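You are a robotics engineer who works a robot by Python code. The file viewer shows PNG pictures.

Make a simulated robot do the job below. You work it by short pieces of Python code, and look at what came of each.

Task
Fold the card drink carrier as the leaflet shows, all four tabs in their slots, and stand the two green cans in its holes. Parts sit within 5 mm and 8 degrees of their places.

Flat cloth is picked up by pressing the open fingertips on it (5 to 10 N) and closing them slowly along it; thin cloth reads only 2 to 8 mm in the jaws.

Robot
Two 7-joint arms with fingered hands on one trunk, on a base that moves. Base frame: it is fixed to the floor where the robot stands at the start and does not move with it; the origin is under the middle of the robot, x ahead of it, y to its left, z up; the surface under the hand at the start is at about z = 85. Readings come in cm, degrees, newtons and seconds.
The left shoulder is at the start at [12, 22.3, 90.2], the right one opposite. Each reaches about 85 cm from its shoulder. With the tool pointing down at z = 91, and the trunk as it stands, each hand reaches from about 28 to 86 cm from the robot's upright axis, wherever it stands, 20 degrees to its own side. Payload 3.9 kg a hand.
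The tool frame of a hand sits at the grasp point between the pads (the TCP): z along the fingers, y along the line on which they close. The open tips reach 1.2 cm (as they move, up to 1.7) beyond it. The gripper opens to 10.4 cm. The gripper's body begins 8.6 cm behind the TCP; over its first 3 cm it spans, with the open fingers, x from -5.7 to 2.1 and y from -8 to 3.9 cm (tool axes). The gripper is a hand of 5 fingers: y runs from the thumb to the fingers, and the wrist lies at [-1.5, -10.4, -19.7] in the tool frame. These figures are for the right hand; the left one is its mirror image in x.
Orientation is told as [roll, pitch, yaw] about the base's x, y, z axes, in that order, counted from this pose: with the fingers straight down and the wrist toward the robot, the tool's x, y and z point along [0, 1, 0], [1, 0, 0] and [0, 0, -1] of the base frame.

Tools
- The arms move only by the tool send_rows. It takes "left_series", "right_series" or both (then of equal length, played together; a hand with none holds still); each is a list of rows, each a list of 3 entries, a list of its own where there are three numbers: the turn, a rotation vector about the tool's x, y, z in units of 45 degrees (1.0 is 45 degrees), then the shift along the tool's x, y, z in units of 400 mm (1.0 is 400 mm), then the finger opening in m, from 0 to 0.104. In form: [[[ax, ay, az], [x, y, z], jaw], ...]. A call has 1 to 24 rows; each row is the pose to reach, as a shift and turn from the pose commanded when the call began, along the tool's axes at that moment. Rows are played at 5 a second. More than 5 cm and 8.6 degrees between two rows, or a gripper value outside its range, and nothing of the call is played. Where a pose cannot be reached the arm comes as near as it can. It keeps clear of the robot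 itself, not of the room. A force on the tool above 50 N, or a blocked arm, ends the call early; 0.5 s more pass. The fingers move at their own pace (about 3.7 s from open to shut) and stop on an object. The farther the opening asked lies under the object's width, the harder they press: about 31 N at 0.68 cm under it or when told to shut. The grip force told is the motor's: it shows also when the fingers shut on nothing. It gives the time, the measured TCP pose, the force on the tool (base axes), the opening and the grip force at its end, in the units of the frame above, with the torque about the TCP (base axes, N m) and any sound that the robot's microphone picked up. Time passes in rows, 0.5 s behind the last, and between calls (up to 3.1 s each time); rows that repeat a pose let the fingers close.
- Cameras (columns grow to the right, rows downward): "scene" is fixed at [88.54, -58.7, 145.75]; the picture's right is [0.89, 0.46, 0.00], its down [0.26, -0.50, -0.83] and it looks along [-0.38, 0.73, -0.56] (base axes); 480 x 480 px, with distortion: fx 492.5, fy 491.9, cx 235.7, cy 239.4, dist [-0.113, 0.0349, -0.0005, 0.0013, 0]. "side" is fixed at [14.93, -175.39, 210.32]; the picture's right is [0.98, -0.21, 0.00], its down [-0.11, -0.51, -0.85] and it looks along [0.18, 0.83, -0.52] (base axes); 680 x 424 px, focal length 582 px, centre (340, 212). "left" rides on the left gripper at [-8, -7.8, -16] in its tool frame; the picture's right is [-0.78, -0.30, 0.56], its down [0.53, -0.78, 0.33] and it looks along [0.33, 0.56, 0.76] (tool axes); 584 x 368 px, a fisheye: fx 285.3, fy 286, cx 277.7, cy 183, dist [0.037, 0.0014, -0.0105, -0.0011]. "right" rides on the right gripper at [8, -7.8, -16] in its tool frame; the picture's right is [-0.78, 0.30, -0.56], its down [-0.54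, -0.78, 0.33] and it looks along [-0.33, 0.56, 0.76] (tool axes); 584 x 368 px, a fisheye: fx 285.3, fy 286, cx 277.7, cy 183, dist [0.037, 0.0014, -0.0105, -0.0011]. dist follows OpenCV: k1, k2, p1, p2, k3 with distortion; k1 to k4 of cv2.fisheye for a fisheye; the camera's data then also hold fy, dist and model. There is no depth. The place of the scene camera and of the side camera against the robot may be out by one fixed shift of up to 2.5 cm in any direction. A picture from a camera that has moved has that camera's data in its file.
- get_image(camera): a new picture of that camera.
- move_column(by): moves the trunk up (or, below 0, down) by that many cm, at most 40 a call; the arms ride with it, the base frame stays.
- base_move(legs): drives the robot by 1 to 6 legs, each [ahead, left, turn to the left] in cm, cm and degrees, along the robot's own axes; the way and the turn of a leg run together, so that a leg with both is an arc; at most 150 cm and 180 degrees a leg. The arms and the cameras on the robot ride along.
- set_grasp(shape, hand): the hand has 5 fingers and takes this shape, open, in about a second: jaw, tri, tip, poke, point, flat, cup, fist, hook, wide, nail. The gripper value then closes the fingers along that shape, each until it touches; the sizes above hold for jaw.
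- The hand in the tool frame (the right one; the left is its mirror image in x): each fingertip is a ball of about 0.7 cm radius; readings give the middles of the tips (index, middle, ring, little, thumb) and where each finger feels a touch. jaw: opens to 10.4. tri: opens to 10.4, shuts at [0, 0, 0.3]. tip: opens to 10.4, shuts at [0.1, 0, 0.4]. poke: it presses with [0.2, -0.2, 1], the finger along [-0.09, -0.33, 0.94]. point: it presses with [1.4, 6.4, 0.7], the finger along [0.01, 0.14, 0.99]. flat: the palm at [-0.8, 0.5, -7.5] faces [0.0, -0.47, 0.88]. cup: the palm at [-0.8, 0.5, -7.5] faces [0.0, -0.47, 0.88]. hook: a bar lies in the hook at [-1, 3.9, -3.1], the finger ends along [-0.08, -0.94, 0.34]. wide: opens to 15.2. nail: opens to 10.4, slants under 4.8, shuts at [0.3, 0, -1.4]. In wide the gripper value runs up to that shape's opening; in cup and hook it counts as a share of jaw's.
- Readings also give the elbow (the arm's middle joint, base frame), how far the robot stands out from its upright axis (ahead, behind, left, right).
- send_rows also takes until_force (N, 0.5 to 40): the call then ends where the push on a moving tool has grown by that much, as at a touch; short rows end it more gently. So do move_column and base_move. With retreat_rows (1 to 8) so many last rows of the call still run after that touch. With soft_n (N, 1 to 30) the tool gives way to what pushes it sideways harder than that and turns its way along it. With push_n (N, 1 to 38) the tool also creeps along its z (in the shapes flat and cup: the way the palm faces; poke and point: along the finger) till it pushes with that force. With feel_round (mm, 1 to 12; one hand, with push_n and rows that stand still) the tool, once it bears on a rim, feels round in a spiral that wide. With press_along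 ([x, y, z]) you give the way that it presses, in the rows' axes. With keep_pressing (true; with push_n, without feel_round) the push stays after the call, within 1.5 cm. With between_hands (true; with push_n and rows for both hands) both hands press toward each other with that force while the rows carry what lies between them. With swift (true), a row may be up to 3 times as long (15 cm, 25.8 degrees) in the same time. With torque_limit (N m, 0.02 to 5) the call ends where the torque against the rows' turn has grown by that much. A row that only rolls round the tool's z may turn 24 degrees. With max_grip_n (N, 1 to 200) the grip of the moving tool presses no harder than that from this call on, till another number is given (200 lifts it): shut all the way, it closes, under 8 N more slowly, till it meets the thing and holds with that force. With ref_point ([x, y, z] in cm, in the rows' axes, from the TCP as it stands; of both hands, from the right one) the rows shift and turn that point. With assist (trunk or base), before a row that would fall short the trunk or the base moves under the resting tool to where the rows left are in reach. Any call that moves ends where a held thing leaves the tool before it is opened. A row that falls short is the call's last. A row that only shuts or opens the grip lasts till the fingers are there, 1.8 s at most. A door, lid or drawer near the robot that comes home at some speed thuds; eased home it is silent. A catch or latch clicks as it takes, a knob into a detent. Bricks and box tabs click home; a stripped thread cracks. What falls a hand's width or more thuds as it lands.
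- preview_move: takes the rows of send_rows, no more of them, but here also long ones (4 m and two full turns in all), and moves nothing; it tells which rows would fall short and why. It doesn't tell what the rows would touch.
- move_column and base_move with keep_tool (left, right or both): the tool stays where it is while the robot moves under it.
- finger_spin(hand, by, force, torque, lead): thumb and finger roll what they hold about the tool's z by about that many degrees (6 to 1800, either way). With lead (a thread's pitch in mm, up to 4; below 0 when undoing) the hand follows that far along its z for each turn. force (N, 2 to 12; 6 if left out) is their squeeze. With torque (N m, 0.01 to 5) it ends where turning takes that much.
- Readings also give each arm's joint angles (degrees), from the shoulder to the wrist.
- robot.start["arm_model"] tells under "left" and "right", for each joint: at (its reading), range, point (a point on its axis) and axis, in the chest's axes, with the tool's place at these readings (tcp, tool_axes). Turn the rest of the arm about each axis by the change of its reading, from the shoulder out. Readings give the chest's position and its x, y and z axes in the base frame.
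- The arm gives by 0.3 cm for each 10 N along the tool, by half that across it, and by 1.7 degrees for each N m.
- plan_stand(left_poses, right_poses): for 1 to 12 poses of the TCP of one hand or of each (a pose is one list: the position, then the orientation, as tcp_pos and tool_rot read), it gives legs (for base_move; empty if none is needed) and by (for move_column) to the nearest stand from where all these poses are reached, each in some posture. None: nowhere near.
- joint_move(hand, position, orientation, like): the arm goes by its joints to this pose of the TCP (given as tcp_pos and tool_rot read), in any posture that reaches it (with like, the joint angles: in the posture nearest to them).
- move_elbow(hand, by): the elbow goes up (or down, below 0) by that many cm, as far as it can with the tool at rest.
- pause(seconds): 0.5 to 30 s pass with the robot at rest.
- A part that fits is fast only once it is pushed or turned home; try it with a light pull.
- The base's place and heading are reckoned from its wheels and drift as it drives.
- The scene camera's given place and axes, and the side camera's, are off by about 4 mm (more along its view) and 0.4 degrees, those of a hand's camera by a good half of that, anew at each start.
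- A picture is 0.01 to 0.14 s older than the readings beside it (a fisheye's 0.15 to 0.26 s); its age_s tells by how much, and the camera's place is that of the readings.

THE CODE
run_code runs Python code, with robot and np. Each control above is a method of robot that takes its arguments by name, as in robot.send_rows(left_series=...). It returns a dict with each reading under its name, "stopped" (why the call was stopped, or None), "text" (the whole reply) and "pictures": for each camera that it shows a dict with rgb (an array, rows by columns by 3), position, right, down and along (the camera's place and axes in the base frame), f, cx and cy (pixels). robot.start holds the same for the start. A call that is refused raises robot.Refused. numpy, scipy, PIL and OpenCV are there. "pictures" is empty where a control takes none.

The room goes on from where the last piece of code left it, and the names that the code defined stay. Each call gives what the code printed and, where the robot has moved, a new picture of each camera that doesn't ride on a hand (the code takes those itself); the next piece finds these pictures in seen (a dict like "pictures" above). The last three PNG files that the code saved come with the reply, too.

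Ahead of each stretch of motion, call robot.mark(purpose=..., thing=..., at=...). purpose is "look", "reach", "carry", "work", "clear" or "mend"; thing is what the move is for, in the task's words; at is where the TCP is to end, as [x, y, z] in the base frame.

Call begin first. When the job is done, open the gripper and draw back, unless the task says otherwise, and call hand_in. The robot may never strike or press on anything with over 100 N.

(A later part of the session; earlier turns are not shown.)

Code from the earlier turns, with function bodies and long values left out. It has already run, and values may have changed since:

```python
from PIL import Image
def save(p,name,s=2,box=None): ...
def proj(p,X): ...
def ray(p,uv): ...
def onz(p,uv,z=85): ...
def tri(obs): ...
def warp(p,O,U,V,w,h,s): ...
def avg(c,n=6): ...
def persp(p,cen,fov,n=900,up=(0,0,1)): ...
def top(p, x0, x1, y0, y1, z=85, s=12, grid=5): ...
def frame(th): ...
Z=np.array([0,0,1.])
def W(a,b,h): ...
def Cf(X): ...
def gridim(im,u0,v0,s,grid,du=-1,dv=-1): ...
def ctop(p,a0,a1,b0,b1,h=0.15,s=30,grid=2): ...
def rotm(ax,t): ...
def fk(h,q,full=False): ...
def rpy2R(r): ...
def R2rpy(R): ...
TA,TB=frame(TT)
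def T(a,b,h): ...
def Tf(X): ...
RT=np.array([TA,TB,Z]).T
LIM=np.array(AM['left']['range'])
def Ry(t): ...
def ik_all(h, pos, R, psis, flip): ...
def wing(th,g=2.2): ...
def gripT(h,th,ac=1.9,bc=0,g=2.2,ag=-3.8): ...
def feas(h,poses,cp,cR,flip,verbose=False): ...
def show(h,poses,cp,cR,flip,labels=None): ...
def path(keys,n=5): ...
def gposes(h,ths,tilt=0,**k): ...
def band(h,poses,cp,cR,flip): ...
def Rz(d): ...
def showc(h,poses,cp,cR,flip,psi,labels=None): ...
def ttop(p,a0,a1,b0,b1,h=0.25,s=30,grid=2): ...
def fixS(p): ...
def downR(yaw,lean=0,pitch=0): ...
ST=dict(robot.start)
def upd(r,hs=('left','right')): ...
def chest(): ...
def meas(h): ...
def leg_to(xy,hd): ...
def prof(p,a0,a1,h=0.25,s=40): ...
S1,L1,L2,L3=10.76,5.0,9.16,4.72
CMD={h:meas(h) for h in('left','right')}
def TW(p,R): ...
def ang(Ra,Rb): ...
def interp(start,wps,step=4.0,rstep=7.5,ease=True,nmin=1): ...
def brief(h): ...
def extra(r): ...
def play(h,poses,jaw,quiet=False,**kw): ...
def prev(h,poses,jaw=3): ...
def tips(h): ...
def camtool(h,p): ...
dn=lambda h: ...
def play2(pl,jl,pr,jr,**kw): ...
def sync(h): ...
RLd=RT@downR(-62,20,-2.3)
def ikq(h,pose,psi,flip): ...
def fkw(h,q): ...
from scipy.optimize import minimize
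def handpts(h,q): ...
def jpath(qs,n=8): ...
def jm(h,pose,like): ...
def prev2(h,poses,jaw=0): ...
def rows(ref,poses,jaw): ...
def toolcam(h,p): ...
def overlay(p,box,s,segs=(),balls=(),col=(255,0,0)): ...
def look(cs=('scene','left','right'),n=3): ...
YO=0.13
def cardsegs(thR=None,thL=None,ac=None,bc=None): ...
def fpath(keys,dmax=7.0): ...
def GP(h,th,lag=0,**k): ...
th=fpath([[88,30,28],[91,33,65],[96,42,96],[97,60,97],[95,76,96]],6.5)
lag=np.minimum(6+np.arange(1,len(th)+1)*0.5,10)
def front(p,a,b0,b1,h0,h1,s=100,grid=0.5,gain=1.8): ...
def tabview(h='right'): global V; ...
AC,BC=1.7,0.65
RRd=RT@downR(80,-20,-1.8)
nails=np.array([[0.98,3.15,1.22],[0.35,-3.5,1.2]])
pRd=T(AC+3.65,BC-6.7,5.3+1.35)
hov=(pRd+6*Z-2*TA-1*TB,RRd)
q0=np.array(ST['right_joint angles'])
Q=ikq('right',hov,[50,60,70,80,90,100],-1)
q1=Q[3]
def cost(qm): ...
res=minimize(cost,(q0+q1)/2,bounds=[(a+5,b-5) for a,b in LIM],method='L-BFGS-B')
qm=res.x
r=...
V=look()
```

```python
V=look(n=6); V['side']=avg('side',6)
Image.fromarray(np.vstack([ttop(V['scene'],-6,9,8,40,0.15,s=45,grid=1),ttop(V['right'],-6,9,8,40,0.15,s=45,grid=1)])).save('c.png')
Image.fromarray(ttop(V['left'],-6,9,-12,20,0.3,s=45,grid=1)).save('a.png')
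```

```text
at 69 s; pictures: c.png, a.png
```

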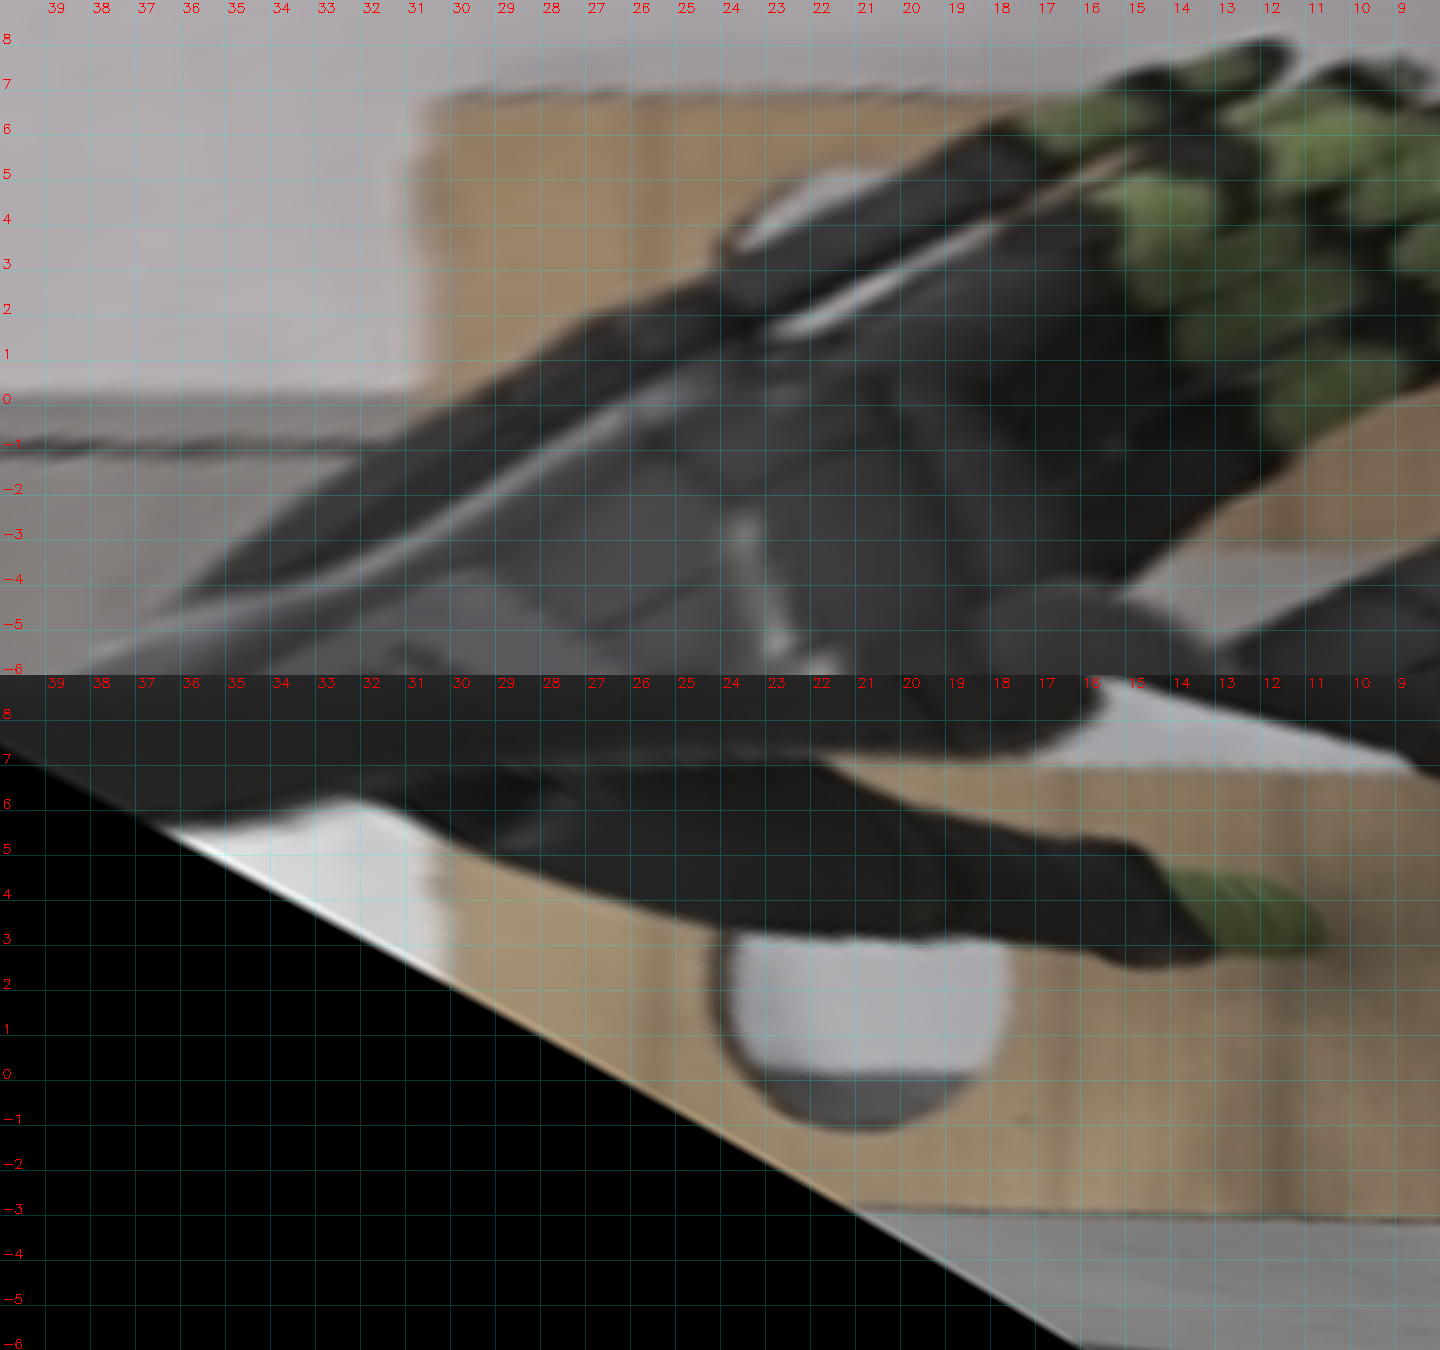

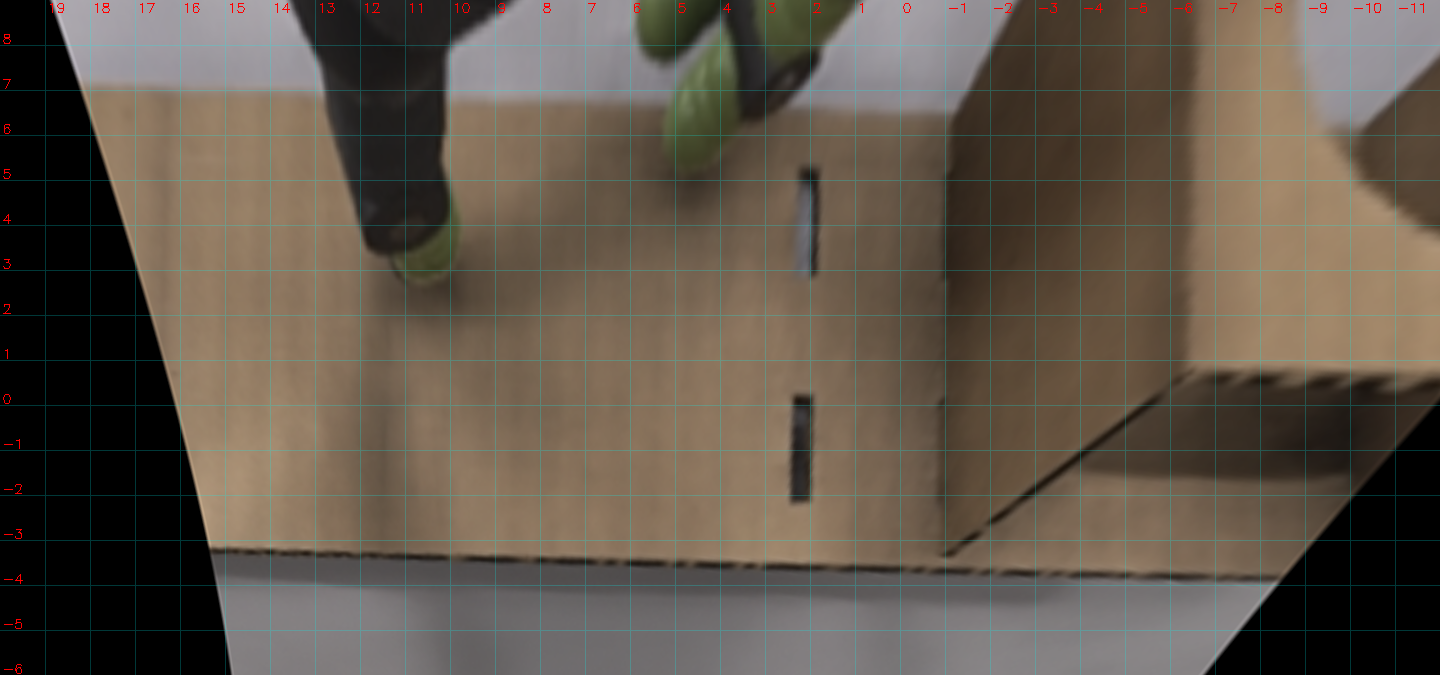

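```python
pRd=T(5.25,-5.55,6.65)
robot.mark(purpose='work',thing='card drink carrier',at=pRd.tolist())
RRd=RT@downR(80,-20,-2.0)
r=play('right',[(pRd+0.5*Z,RRd),(pRd+0.25*Z,RRd)],4.6,quiet=True)
r=play('right',[(pRd+0.15*Z,RRd)]*3+[(pRd+0.15*Z-0.15*TB,RRd),(pRd+0.15*Z-0.3*TB,RRd),(pRd+0.15*Z-0.3*TB,RRd)],4.6,push_n=10,press_along=dn('right'),keep_pressing=True)
print(tips('right'));brief('left')
V=look()
Image.fromarray(np.hstack([ttop(V[c],-6,12,-14,4,5.3,s=40,grid=1) for c in ('right','scene')])).save('c.png')
Image.fromarray(overlay(V['left'],(100,0,460,300),3,cardsegs([90,90,90],ac=1.6,bc=0.55))).save('a.png')
```

```text
> left_still pressing with: 13
  > left_touch: [[-0.98, 3.18, 1.15], -, -, -, [-0.39, -3.45, 1.19]]
  > right joints allow a turn about the tool's z of: [180.0, -70.0]
  > left_still pressing with: 13
  > left_touch: [[-1.02, 3.12, 1.19], -, -, -, [-0.32, -3.41, 1.2]]
  > right_still pressing with: 10
  > right_touch: [[0.99, 3.32, 1.2], -, -, -, [0.28, -3.3, 1.11]]
  > right joints allow a turn about the tool's z of: [170.0, -70.0]
right T [ 5.15 -5.65  6.64] err [0. 0. 0.] 0.0deg F [-0.85  1.33  9.  ] M [-0.11  0.06 -0.02] open 4.52 0.1 q [ 66  26 -77  72  83 -44 -51]
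[[ 5.24 -2.5   6.13]
 [ 6.85 -2.94  6.73]
 [ 8.15 -3.03  7.71]
 [ 9.2  -3.09  9.37]
 [ 4.78 -8.58  6.3 ]]
left T [4.08 7.87 1.56] err [0.18 0.1  0.04] 0.5deg F [-0.05  0.13 13.  ] M [0.25 0.14 0.01] open 4.49 0.0 q [ 59  30 -79  79  53 -38 -13]
at 72 s; pictures: scene, side, c.png, a.png
```

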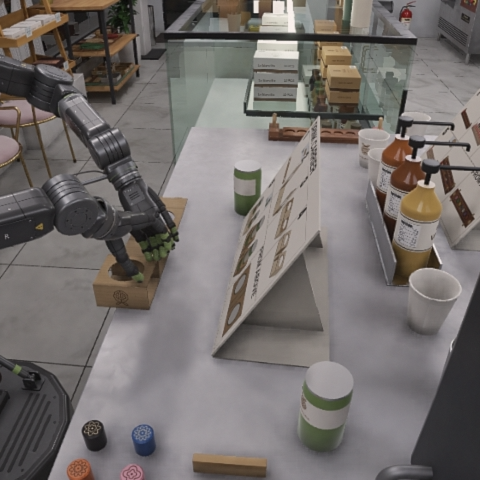

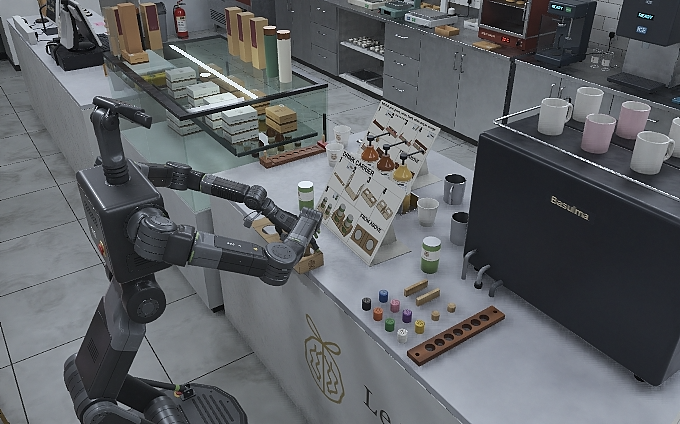

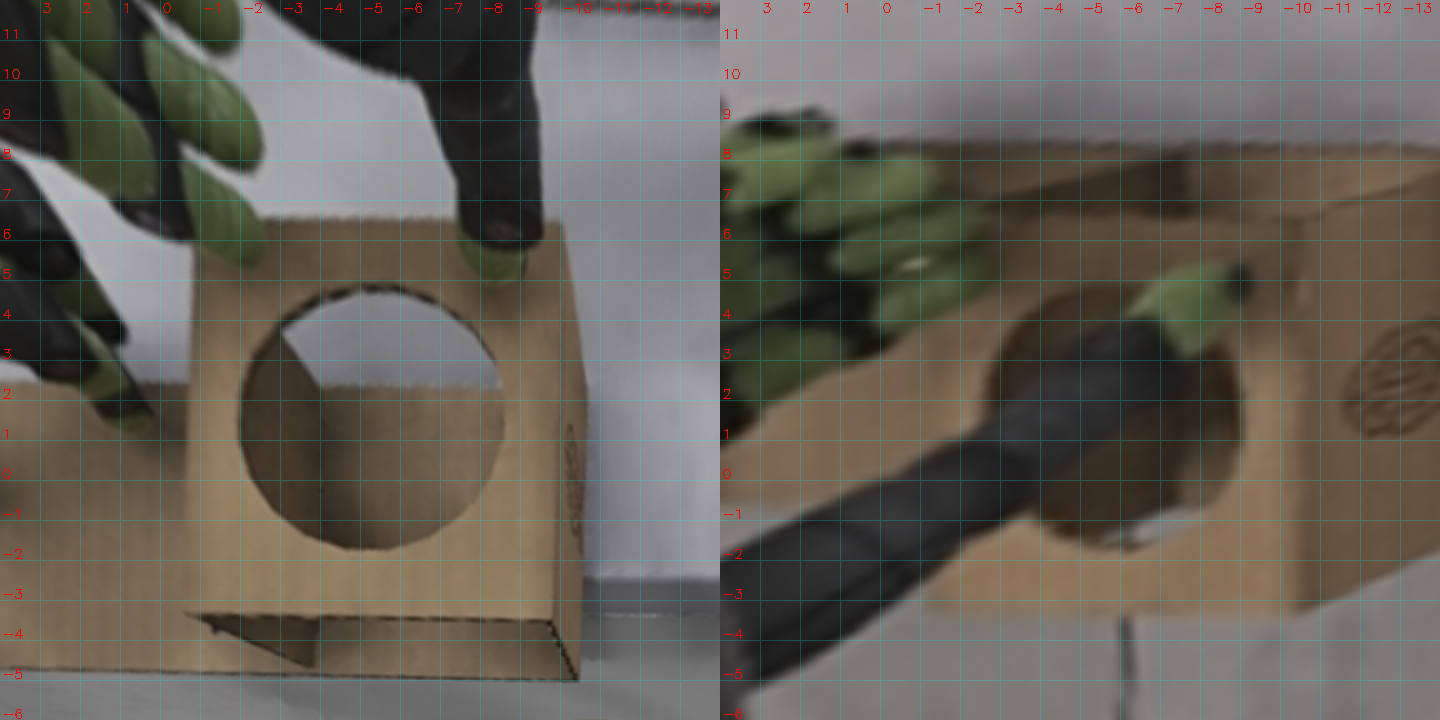

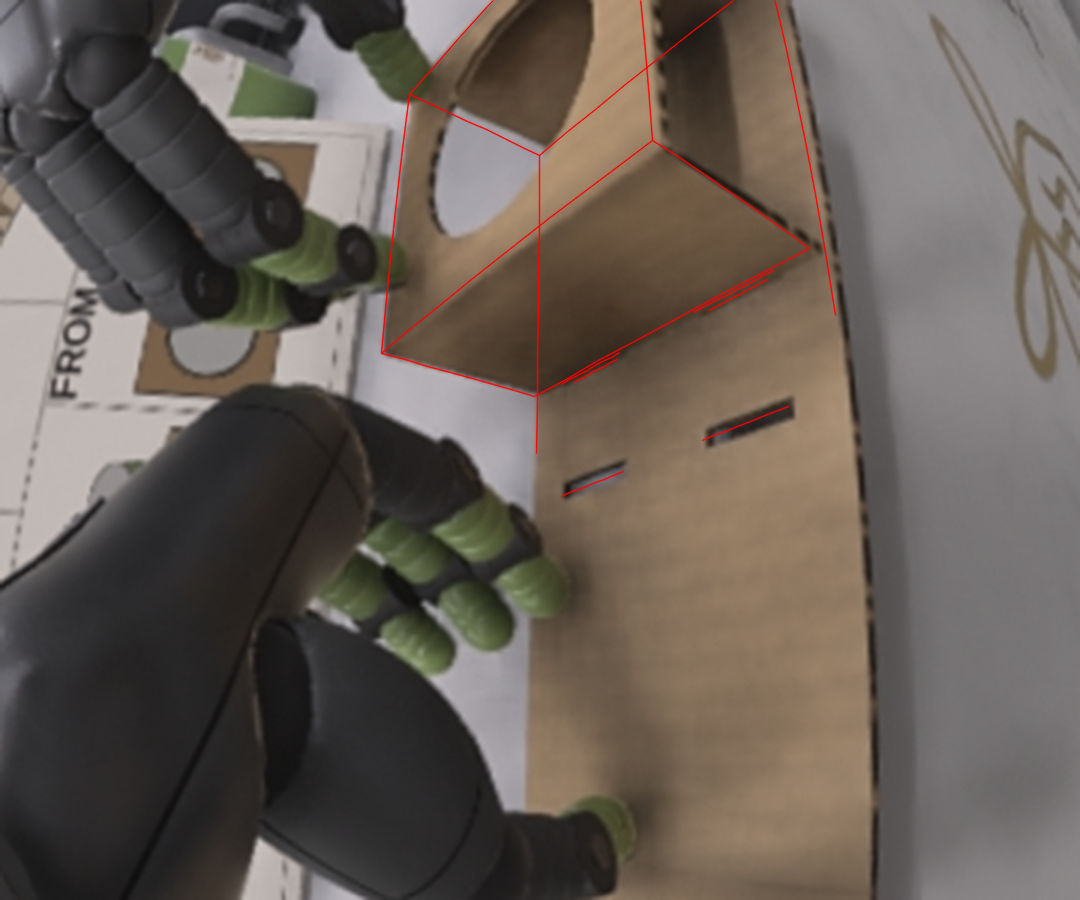

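```python
TILT=21; GG=2.15; AC,BC,YAW=1.62,0.58,-1.1; AG=-4.2
def CW(p):  # card-aligned to world
    c=np.array([AC,BC,0]); return T(*(c+Rz(YAW)@(np.asarray(p)-c)))
def GP(h,th,lag=0,**k):
    kk=dict(ac=AC,bc=BC,ag=AG,g=GG);kk.update(k); p,R=gposes(h,[th],TILT,**kk)[0]
    R=rotm([1,0,0],np.radians(-lag if h=='right' else lag))@R
    return CW(p+YO*R[:,1]),RT@Rz(YAW)@R
g0=GP('left',[0,0,0])
robot.mark(purpose='reach',thing='left end of the card drink carrier',at=g0[0].tolist())
CMD['left']=(T(4.1,7.95,1.1),RLd)
p,R=CMD['left']
R2=RT@downR(-20,20,15)
po=interp(CMD['left'],[(p+1.5*Z,R),(p+4*Z+0.7*TB,R),(T(-3,21,14),R2)])
r=play('left',po,np.r_[[4.6]*3,np.linspace(4.2,2.2,len(po)-3)]); brief('right'); CMD['left']=meas('left')
V=look()
Image.fromarray(np.vstack([ttop(V[c],-6,9,0,36,0.3,s=40,grid=1) for c in('scene','left')])).save('c.png')
pre=(g0[0]-8*TA+2*Z,g0[1])
q0=np.array(ST['left_joint angles']); q1=ikq('left',pre,15,1)[0]
for q in jpath([q0,q1],10): H=handpts('left',q); print(q.round(),H[0],H[:,2].min(),H[4])
```

```text
> right_still pressing with: 10
  > right_touch: [[0.88, 3.21, 1.16], -, -, -, [0.37, -3.45, 1.2]]
  > left joints allow a turn about the tool's z of: [130.0, -140.0]
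left T [-3.11 20.95 13.78] err [-0.11 -0.05 -0.22] 0.3deg F [-0.41  0.82  0.2 ] M [0.01 0.03 0.  ] open 2.25 0.2 q [ 70  40 -73 102  46 -90  34]
right T [ 5.29 -5.53  6.67] err [0.14 0.13 0.03] 0.3deg F [-1.01  0.96  9.7 ] M [-0.23  0.08 -0.05] open 4.7 0.1 q [ 66  26 -77  72  83 -44 -51]
[ 70.  40. -73. 102.  46. -90.  34.] [-3.19 20.85 13.85] 12.22312268153425 [-11.51   8.51  27.25]
[ 62.  37. -67. 103.  57. -75.  35.] [-6.61 10.1  11.09] 9.547640406497663 [-14.48   5.19  28.84]
[ 53.  34. -62. 104.  68. -60.  37.] [-10.54   0.64  12.55] 11.34948294714198 [-16.39   3.94  31.42]
[ 45.  32. -56. 106.  78. -45.  38.] [-13.19  -5.88  17.45] 15.018576434664325 [-16.92   4.89  33.91]
[ 37.  29. -50. 107.  89. -30.  39.] [-13.34  -8.43  23.84] 20.436037289646137 [-16.28   7.79  35.21]
[ 29.  27. -44. 108. 100. -15.  41.] [-10.83  -6.74  29.23] 23.400763419398572 [-15.14  12.09  34.5 ]
[ 21.  24. -39. 110. 110.   0.  42.] [-6.68 -1.42 31.38] 21.23247558699856 [-14.43  17.04  31.5 ]
[ 13.  21. -33. 111. 121.  15.  43.] [-2.75  6.27 29.03] 19.021222468405583 [-15.05  21.88  26.59]
[  5.  19. -27. 113. 132.  30.  45.] [-1.11 14.69 22.28] 16.778640288031795 [-17.58  25.96  20.65]
[ -3.  16. -21. 114. 142.  46.  46.] [-3.34 22.25 12.56] 9.025740046823273 [-22.08  28.94  14.78]
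[-11.  14. -16. 115. 153.  61.  47.] [-10.01  27.76   2.11] -0.8891152093483612 [-28.15  30.77  10.02]
at 75 s; pictures: scene, side, c.png
```

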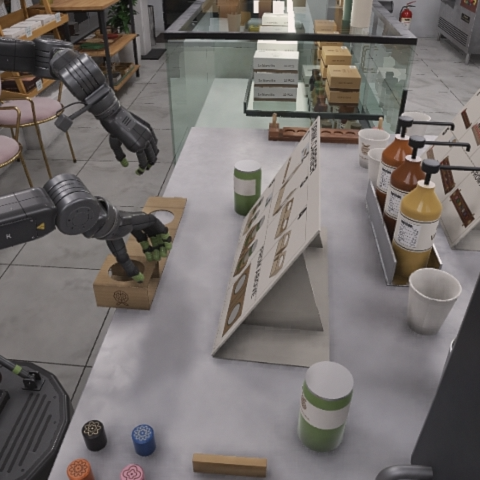

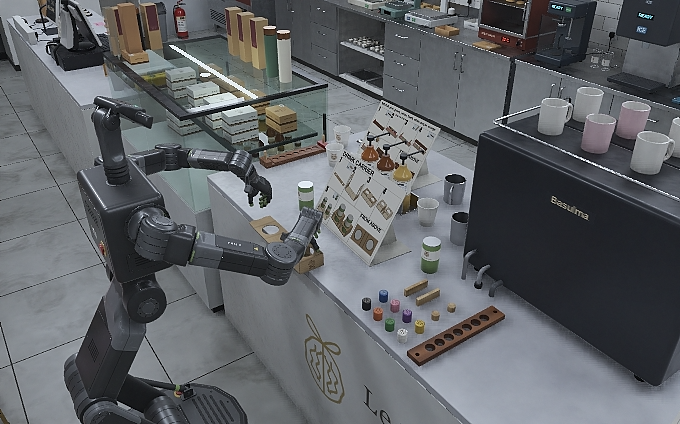

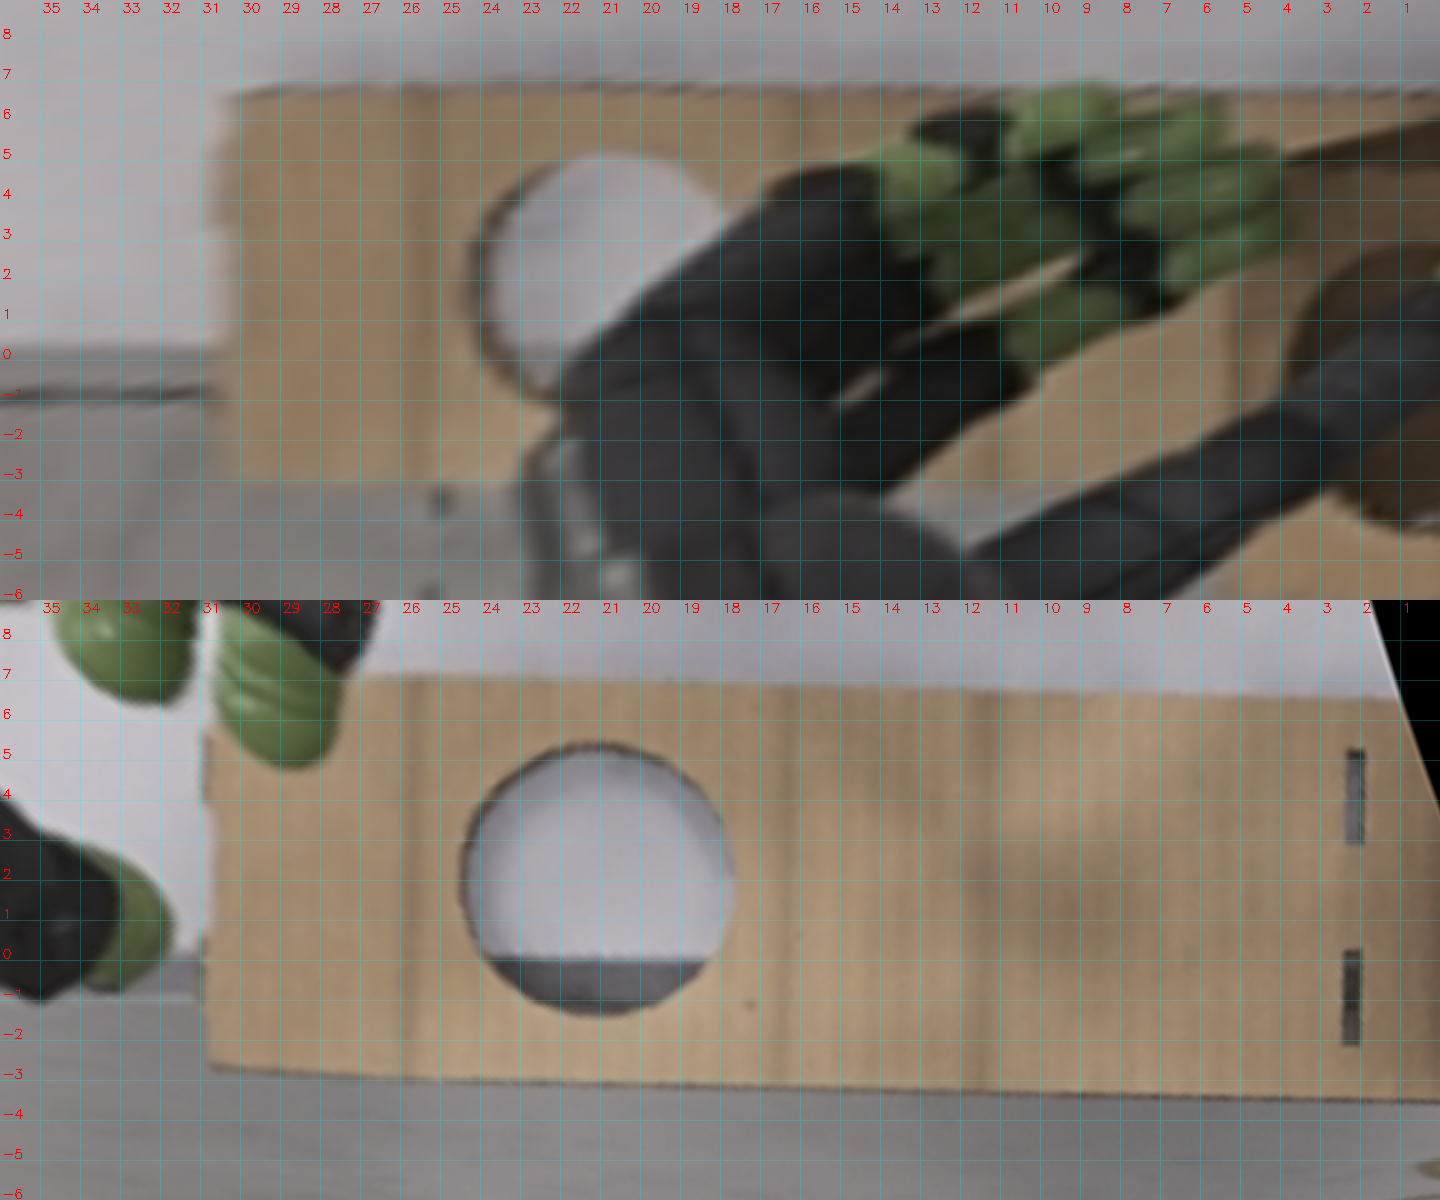

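```python
AG=-4.3; g0=GP('left',[0,0,0]); pre=(g0[0]-8*TA+2*Z,g0[1]); q1=ikq('left',pre,17,1)[0]
def cost(qm):
    Q=jpath([q0,qm,q1]); H=np.array([handpts('left',q) for q in Q])
    c=np.sum(np.diff(H[:,0],axis=0)**2)+np.sum(np.diff(H[:,5],axis=0)**2)+0.02*np.sum(np.diff(Q,axis=0)**2)
    c+=5*np.sum(np.maximum(np.minimum(H[...,0]+8,12-H[...,2]),0)**2)+5*np.sum(np.maximum(10-H[...,1],0)**2)+np.maximum(15-qm[1],0)**2
    return c
res=minimize(cost,(q0+q1)/2,bounds=[(a+10,b-10) for a,b in LIM],method='L-BFGS-B'); qm=res.x; print(qm)
for q in jpath([q0,qm,q1],6):
    H=handpts('left',q); cp,cR=chest(); print(q.round(),H[0],H[4],H[5],Tf(cp+cR@fk('left',q,True)[2][3]))
```

```text
[  7.17  45.36 -19.8  109.76  24.74  15.88 -12.77]
[ 70.  40. -73. 102.  46. -90.  34.] [-3.19 20.85 13.85] [-11.51   8.51  27.25] [-9.93 16.91 34.77] [-26.89  41.89  31.95]
[ 59.  41. -64. 103.  43. -73.  26.] [-1.03 16.26 12.09] [-13.27   9.1   26.23] [-10.76  18.57  32.05] [-29.05  42.44  28.03]
[ 49.  42. -55. 104.  39. -55.  18.] [ 0.79 13.31 12.47] [-14.82  10.71  24.75] [-11.84  20.69  29.34] [-31.85  43.02  24.61]
[ 38.  43. -47. 106.  36. -37.  11.] [ 2.07 12.51 14.45] [-16.16  12.95  22.72] [-13.23  23.22  26.68] [-35.17  43.62  21.78]
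[ 28.  43. -38. 107.  32. -20.   3.] [ 2.42 13.83 17.42] [-17.32  15.57  20.31] [-15.02  26.05  24.13] [-38.89  44.25  19.63]
[ 18.  44. -29. 108.  28.  -2.  -5.] [ 1.37 16.77 20.9 ] [-18.35  18.48  17.84] [-17.22  29.1   21.81] [-42.89  44.9   18.2 ]
[  7.  45. -20. 110.  25.  16. -13.] [-1.43 20.52 24.5 ] [-19.36  21.68  15.66] [-19.84  32.27  19.85] [-47.02  45.54  17.54]
[  4.  40. -19. 111.  46.  23.  -2.] [-3.25 19.44 26.37] [-22.47  19.07  20.76] [-21.03  30.02  17.97] [-48.13  43.42  15.42]
[  1.  35. -19. 112.  68.  31.   8.] [-4.05 21.42 27.44] [-23.94  20.82  25.2 ] [-22.34  27.81  16.35] [-49.45  41.14  13.55]
[ -2.  30. -18. 113.  89.  39.  18.] [-4.16 25.34 25.7 ] [-24.17  25.32  26.36] [-23.74  25.66  14.99] [-50.95  38.73  11.96]
[ -5.  25. -18. 114. 110.  46.  29.] [-4.51 29.09 20.2 ] [-24.28  29.92  23.29] [-25.2   23.57  13.88] [-52.59  36.19  10.67]
[ -8.  20. -17. 114. 132.  54.  39.] [-6.24 30.42 11.62] [-25.44  32.15  17.03] [-26.69  21.56  13.02] [-54.34  33.56   9.7 ]
[-11.  15. -17. 115. 153.  62.  49.] [-10.1   27.77   2.11] [-28.25  30.78  10.02] [-28.17  19.64  12.41] [-56.15  30.84   9.07]
at 75 s; pictures: none, as the robot has not moved
```

```python
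r=jm('left',fkw('left',qm),qm)
if not r['stopped'] and abs(ST['left_joint angles'][4]+ST['left_joint angles'][6]-qm[4]-qm[6])<25:
    r=jm('left',pre,q1)
keysL=[[0,0,0],[25,20,15],[86,28,32],[90,30,68],[94,38,96],[94,58,99],[92,78,97]]
th=fpath(keysL,14); lag=np.interp(th.sum(1),[0,60,140,240,267],[0,3,8,8,4])
print(np.array([wing(t)[4] for t in th]).T)
print(prev2('left',[g0]+[GP('left',t,l) for t,l in zip(th,lag)]+[GP('left',[90,90,90],8)]))
```

```text
Traceback (most recent call last):
  File "code51", line 2, in <module>
    r=jm('left',fkw('left',qm),qm)
  File "code30", line 3, in jm
    r=upd(robot.joint_move(hand=h,position=pose[0].tolist(),orientation=R2rpy(pose[1]).tolist(),like=[float(x) for x in like])); extra(r)
          ~~~~~~~~~~~~~~~~^^^^^^^^^^^^^^^^^^^^^^^^^^^^^^^^^^^^^^^^^^^^^^^^^^^^^^^^^^^^^^^^^^^^^^^^^^^^^^^^^^^^^^^^^^^^^^^^^^^^
Refused: it found no way there; nothing moved
at 75 s; pictures: scene, side
```

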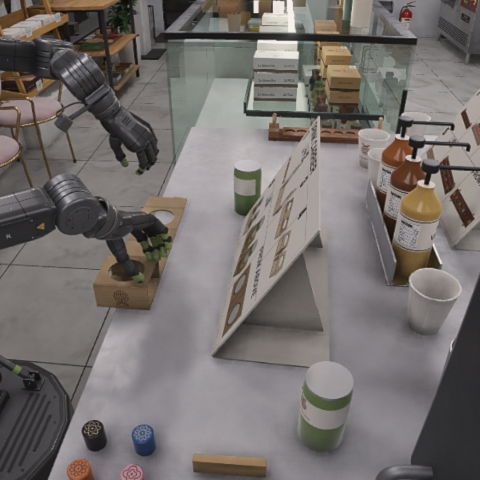

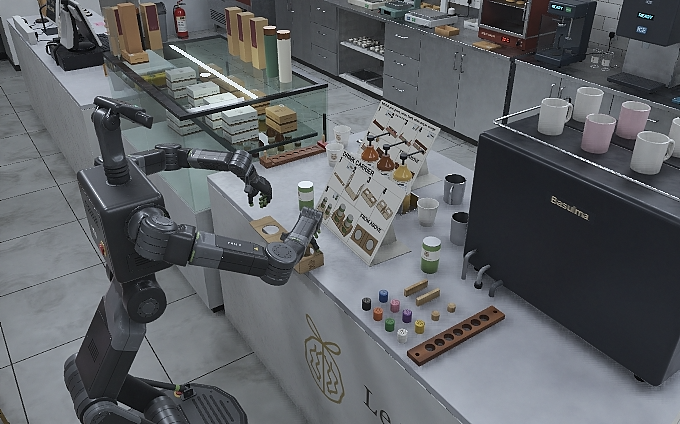

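```python
def cost(qm):
    Q=jpath([q0,qm,q1]); H=np.array([handpts('left',q) for q in Q])
    c=np.sum(np.diff(H[:,0],axis=0)**2)+np.sum(np.diff(H[:,5],axis=0)**2)+0.02*np.sum(np.diff(Q,axis=0)**2)
    c+=5*np.sum(np.maximum(np.minimum(H[...,0]+8,12-H[...,2]),0)**2)+5*np.sum(np.maximum(16-H[:,0,1],0)**2)+2*np.sum(np.maximum(H[:,0,0]+4,0)**2)
    return c
res=minimize(cost,qm,bounds=[(a+10,b-10) for a,b in LIM],method='L-BFGS-B'); qm2=res.x; print(qm2)
for q in jpath([q0,qm2,q1],6):
    H=handpts('left',q); cp,cR=chest(); print(q.round(),H[0],H[4],H[5],Tf(cp+cR@fk('left',q,True)[2][3]))
print(R2rpy(fkw('left',qm)[1]),R2rpy(fkw('left',qm2)[1]))
print(prev2('left',[fkw('left',q) for q in jpath([q0,qm],10)[1:]],2.2))
print(prev2('left',[fkw('left',q) for q in jpath([q0,qm2,q1],10)[1:]],2.2))
```

```text
[  1.13  60.46  -9.59 120.78  60.64  -2.14   0.29]
[ 70.  40. -73. 102.  46. -90.  34.] [-3.19 20.85 13.85] [-11.51   8.51  27.25] [-9.93 16.91 34.77] [-26.89  41.89  31.95]
[ 58.  43. -63. 105.  49. -76.  28.] [-3.64 17.37 11.7 ] [-13.89  10.26  27.36] [-11.32  20.1   32.48] [-30.02  43.6   28.17]
[ 47.  47. -52. 108.  51. -61.  23.] [-3.74 15.51 11.89] [-16.06  13.07  27.49] [-13.08  23.65  30.47] [-33.75  45.26  25.32]
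[ 35.  50. -41. 111.  54. -46.  17.] [-3.57 15.57 13.87] [-18.22  16.4   27.49] [-15.23  27.3   28.86] [-37.82  46.86  23.52]
[ 24.  54. -31. 114.  56. -32.  12.] [-3.47 17.33 17.17] [-20.48  19.77  27.44] [-17.73  30.82  27.8 ] [-41.97  48.39  22.77]
[ 13.  57. -20. 118.  58. -17.   6.] [-3.86 20.19 21.45] [-22.76  22.81  27.52] [-20.4   33.95  27.39] [-45.93  49.8   23.05]
[  1.  60. -10. 121.  61.  -2.   0.] [-5.04 23.36 26.5 ] [-24.92  25.29  27.9 ] [-23.04  36.52  27.65] [-49.45  51.09  24.22]
[ -1.  53. -11. 120.  76.   8.   8.] [-5.69 21.79 28.44] [-25.26  25.41  30.65] [-23.48  34.58  24.14] [-50.12  48.66  20.54]
[ -3.  45. -12. 119.  91.  19.  17.] [-5.38 23.45 29.27] [-24.74  28.08  31.51] [-24.14  32.23  20.92] [-51.03  45.79  17.24]
[ -5.  38. -13. 118. 107.  30.  25.] [-4.69 26.98 27.03] [-24.04  31.64  29.22] [-24.98  29.51  18.08] [-52.15  42.5   14.39]
[ -7.  30. -14. 117. 122.  40.  33.] [-4.62 30.21 20.99] [-24.04  34.12  23.87] [-25.97  26.46  15.67] [-53.41  38.88  12.05]
[ -9.  23. -16. 116. 138.  51.  41.] [-6.21 30.94 11.97] [-25.4  34.   16.8] [-27.05  23.15  13.77] [-54.76  34.97  10.27]
[-11.  15. -17. 115. 153.  62.  49.] [-10.1   27.77   2.11] [-28.25  30.78  10.02] [-28.17  19.64  12.41] [-56.15  30.84   9.07]
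[ 72.98 -56.26 -67.21] [ -0.93 -59.17  -8.71]
every row is in reach
every row is in reach
at 75 s; pictures: scene, side
```

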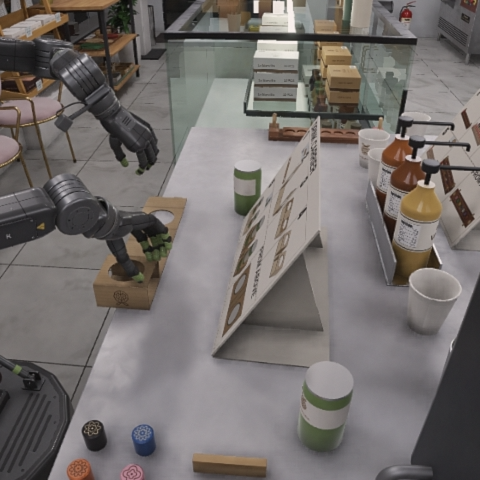

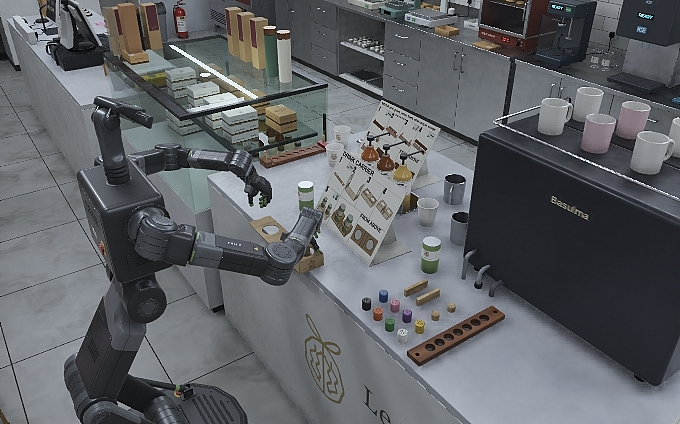

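```python
try:
    r=jm('left',fkw('left',qm2),qm2)
    qa=np.array(ST['left_joint angles'])
    H=np.array([handpts('left',q) for q in jpath([qa,q1],10)]); print(H[:,0])
    if not r['stopped'] and H[...,1].min()>10 and np.maximum(np.minimum(H[...,0]+6,7-H[...,2]),0).max()==0:
        r=jm('left',pre,q1)
except robot.Refused as e: print('refused',e)
```

```text
> right_still pressing with: 10
  > right_touch: [[1.0, 3.2, 1.14], -, -, -, [0.34, -3.46, 1.11]]
left T [-4.96 23.41 26.48] err [ 0.08  0.04 -0.02] 0.3deg F [0.19 0.46 0.1 ] M [-0.01  0.01  0.02] open 2.25 0.2 q [  1  60  -9 121  57  -3   4]
[[ -5.25  23.39  26.55]
 [ -5.86  21.9   27.73]
 [ -6.08  21.73  28.92]
 [ -5.92  22.73  29.55]
 [ -5.51  24.61  29.16]
 [ -5.07  26.92  27.42]
 [ -4.83  29.13  24.23]
 [ -5.04  30.71  19.7 ]
 [ -5.93  31.2   14.16]
 [ -7.66  30.29   8.09]
 [-10.28  27.8    2.11]]
  > right_still pressing with: 10
  > right_touch: [[1.01, 3.13, 1.22], -, -, -, [0.33, -3.53, 1.2]]
left T [-10.15  27.71   2.13] err [ 0.01 -0.02  0.11] 0.1deg F [ 0.05 -0.13  0.6 ] M [-0.02  0.01  0.03] open 2.25 0.0 q [-11  14 -16 115 153  61  48]
at 82 s; pictures: scene, side
```

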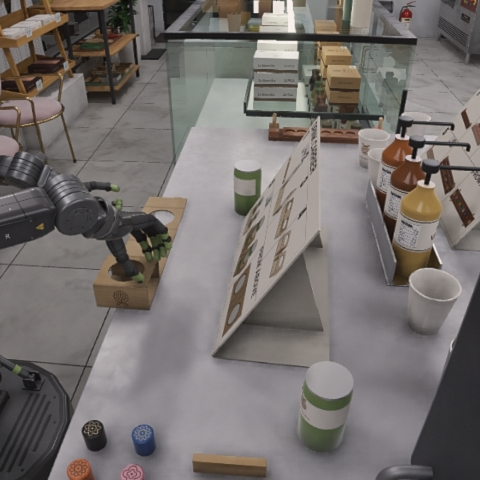

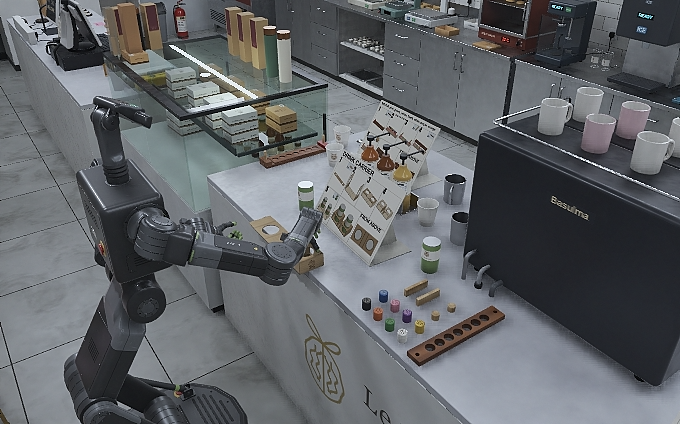

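```python
keysL=[[0,0,0],[25,20,15],[84,28,34],[92,29,68],[92,36,96],[89,58,99],[88.5,78,97]]
th=fpath(keysL,14); lag=np.interp(th.sum(1),[0,60,140,240,267],[0,3,8,8,4])
print(np.array([wing(t)[4] for t in th]).T);print(np.array([wing(t,GG)[3] for t in th]).T)
print(prev2('left',[g0]+[GP('left',t,l) for t,l in zip(th,lag)]+[GP('left',[90,90,90],8)]))
V=look()
Image.fromarray(overlay(V['left'],(140,130,400,368),4,cardsegs(None,[0,0,0],ac=2.14))).save('b.png')
```

```text
[[29.64 28.7  27.19 25.25 22.95 19.81 16.   11.96  8.22  5.29  3.46  2.11  1.18  0.91  1.05  1.3   1.28  1.14  1.14  1.42]
 [ 3.36  6.56  9.53 12.09 14.25 16.3  17.77 18.37 18.08 17.23 16.27 15.04 13.54 12.24 10.95  9.55  8.44  6.59  4.51  2.3 ]]
[[26.85 26.16 25.04 23.58 21.82 19.35 16.28 12.97  9.86  7.4   5.88  4.81  4.04  3.74  3.69  3.57  3.22  2.59  2.03  1.74]
 [ 2.68  5.23  7.63  9.76 11.61 13.46 14.92 15.68 15.72 15.28 14.73 14.07 13.3  12.68 12.05 11.3  10.55  9.07  7.24  5.15]]
every row is in reach
at 82 s; pictures: scene, side, b.png
```

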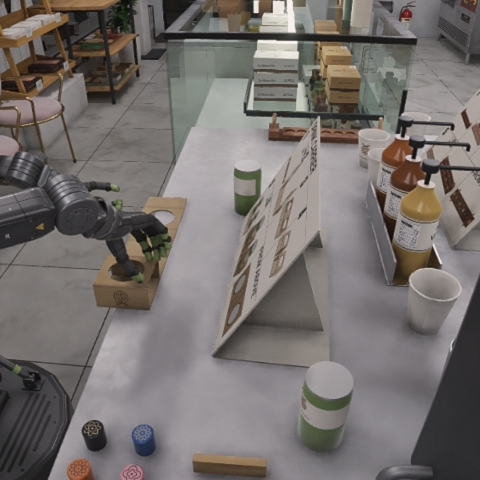

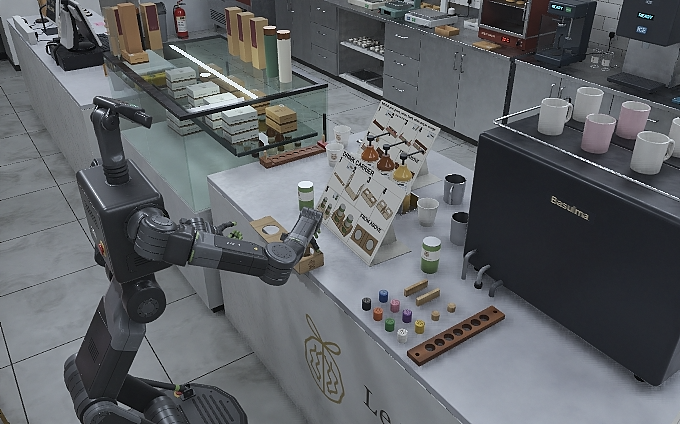

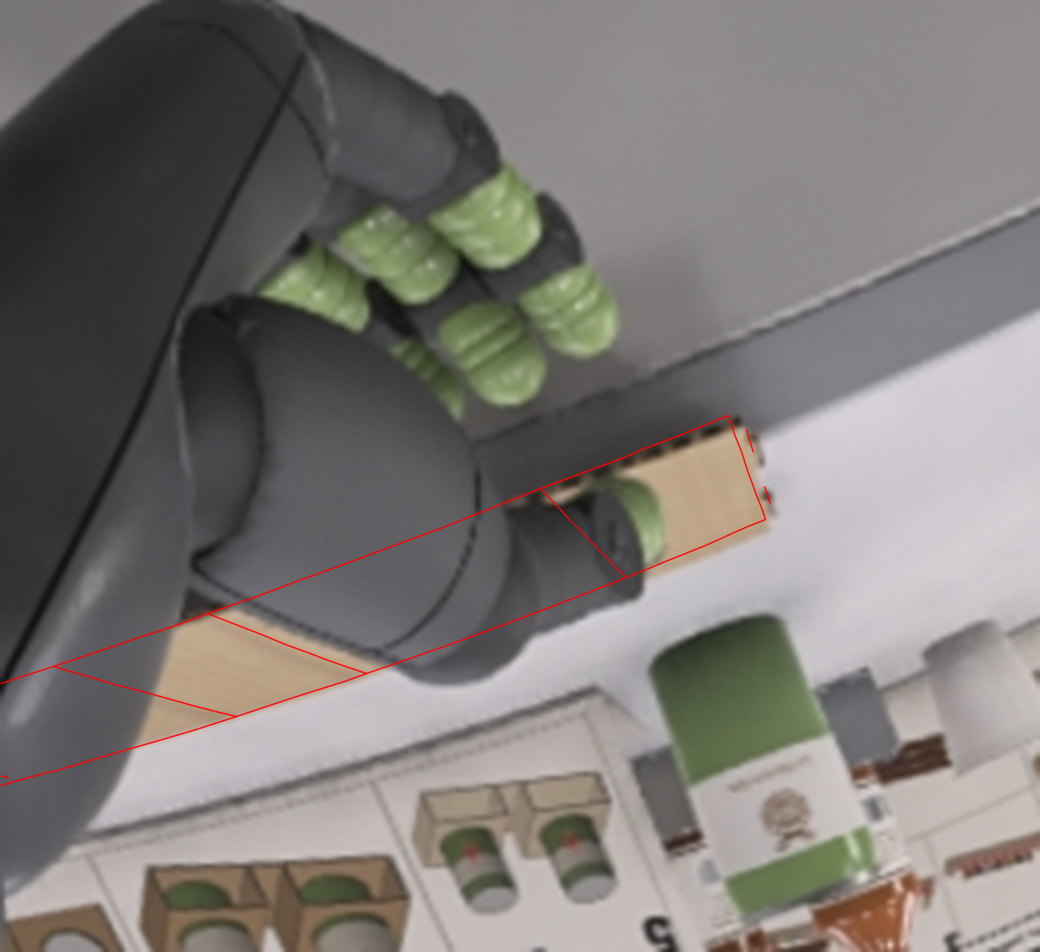

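```python
BC=0.66; g0=GP('left',[0,0,0]); g0=(g0[0]+0.05*Z,g0[1])
po=interp(CMD['left'],[(g0[0]-4*TA,g0[1]),(g0[0]-0.7*TA,g0[1])],step=2)
r=play('left',po,2.2)
r=play('left',[(g0[0]-s*TA,g0[1]) for s in(0.4,0.15,0)],2.2,until_force=4)
if not r['stopped']:
    r=play('left',[CMD['left']]*2,0)
    print(ST['left_fingertips']);print(tips('left'));brief('right')
def cardsegs(thR=None,thL=None,db=0,da=0):
    S=[]; f=lambda a,s,sg:CW([AC+a+da,BC+db+sg*s[0],s[1]])
    for sg,th in((-1,thR),(1,thL)):
        for a0 in(-3.7,1.3): S.append((f(a0,(1.62,.3),sg),f(a0+2.4,(1.62,.3),sg)))
        if th is None: continue
        H1,H2,H3,G,tip,ff=wing(th); E=H3+(tip-H3)*L3/(L3+0.3)
        ch=[((0,.15),5),(H1,5),(H2,5),(H3,5),(E,4.78)]
        for (p,w),(q,w2) in zip(ch,ch[1:]):
            for e in(-1,1): S.append((f(e*w,p,sg),f(e*w2,q,sg)))
            S.append((f(-w2,q,sg),f(w2,q,sg)))
        for a0 in(-3.4,1.6): S.append((f(a0,tip,sg),f(a0+1.8,tip,sg)))
    return S
V=look()
Image.fromarray(overlay(V['left'],(140,130,400,368),4,cardsegs(None,[0,0,0]))).save('b.png')
```

```text
> right_still pressing with: 10
  > right_touch: [[0.96, 3.07, 1.29], -, -, -, [0.36, -3.5, 1.27]]
  > left joints allow a turn about the tool's z of: [290.0, -10.0]
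left T [-2.83 27.81  0.05] err [ 0.03 -0.   -0.02] 0.2deg F [-0.05  0.13 -0.2 ] M [-0.   -0.03 -0.02] open 2.25 0.0 q [  1  11 -16 100 155  57  47]
  > right_still pressing with: 10
  > right_touch: [[0.99, 3.13, 1.25], -, -, -, [0.34, -3.52, 1.15]]
  > left joints allow a turn about the tool's z of: [290.0, -10.0]
left T [-1.97 27.81  0.  ] err [ 0.19  0.01 -0.07] 0.2deg F [ 0.6  0.4 -0.7] M [-0.03 -0.01  0.01] open 2.25 0.1 q [  2  11 -16  99 156  57  46]
  > left_mean force: [0.08, 0.01, 0.84]
  > left_touch: [[-0.49, 0.06, 0.32], [1.06, 0.01, 0.28], [2.79, 0.04, 0.03], [4.3, -0.07, -1.21], [0.04, -0.21, 0.15]]
  > right_mean force: [-0.34, 0.56, 10.53]
  > right_still pressing with: 10
  > right_touch: [[0.94, 3.04, 1.16], -, -, -, [0.33, -3.5, 1.25]]
  > left joints allow a turn about the tool's z of: [290.0, -10.0]
left T [-2.05 27.84  0.19] err [0.11 0.04 0.12] 0.6deg F [1.12 0.07 2.3 ] M [0.21 0.06 0.03] open 0.01 30.4 q [  2  11 -16  99 155  57  46]
[[-0.5, 0.51, 0.28], [1.01, 0.49, 0.33], [2.81, 0.51, 0.0], [4.34, 0.4, -1.17], [-0.03, -0.66, 0.11]]
[[-1.96 28.42 -0.31]
 [-1.39 27.01 -0.31]
 [-1.09 25.21 -0.35]
 [-1.67 23.37 -0.26]
 [-1.95 27.9   0.85]]
right T [ 5.26 -5.6   6.49] err [ 0.11  0.05 -0.15] 0.2deg F [-0.88  0.48  8.8 ] M [-0.09  0.05  0.09] open 4.67 0.2 q [ 66  26 -77  72  83 -44 -51]
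at 87 s; pictures: scene, side, b.png
```

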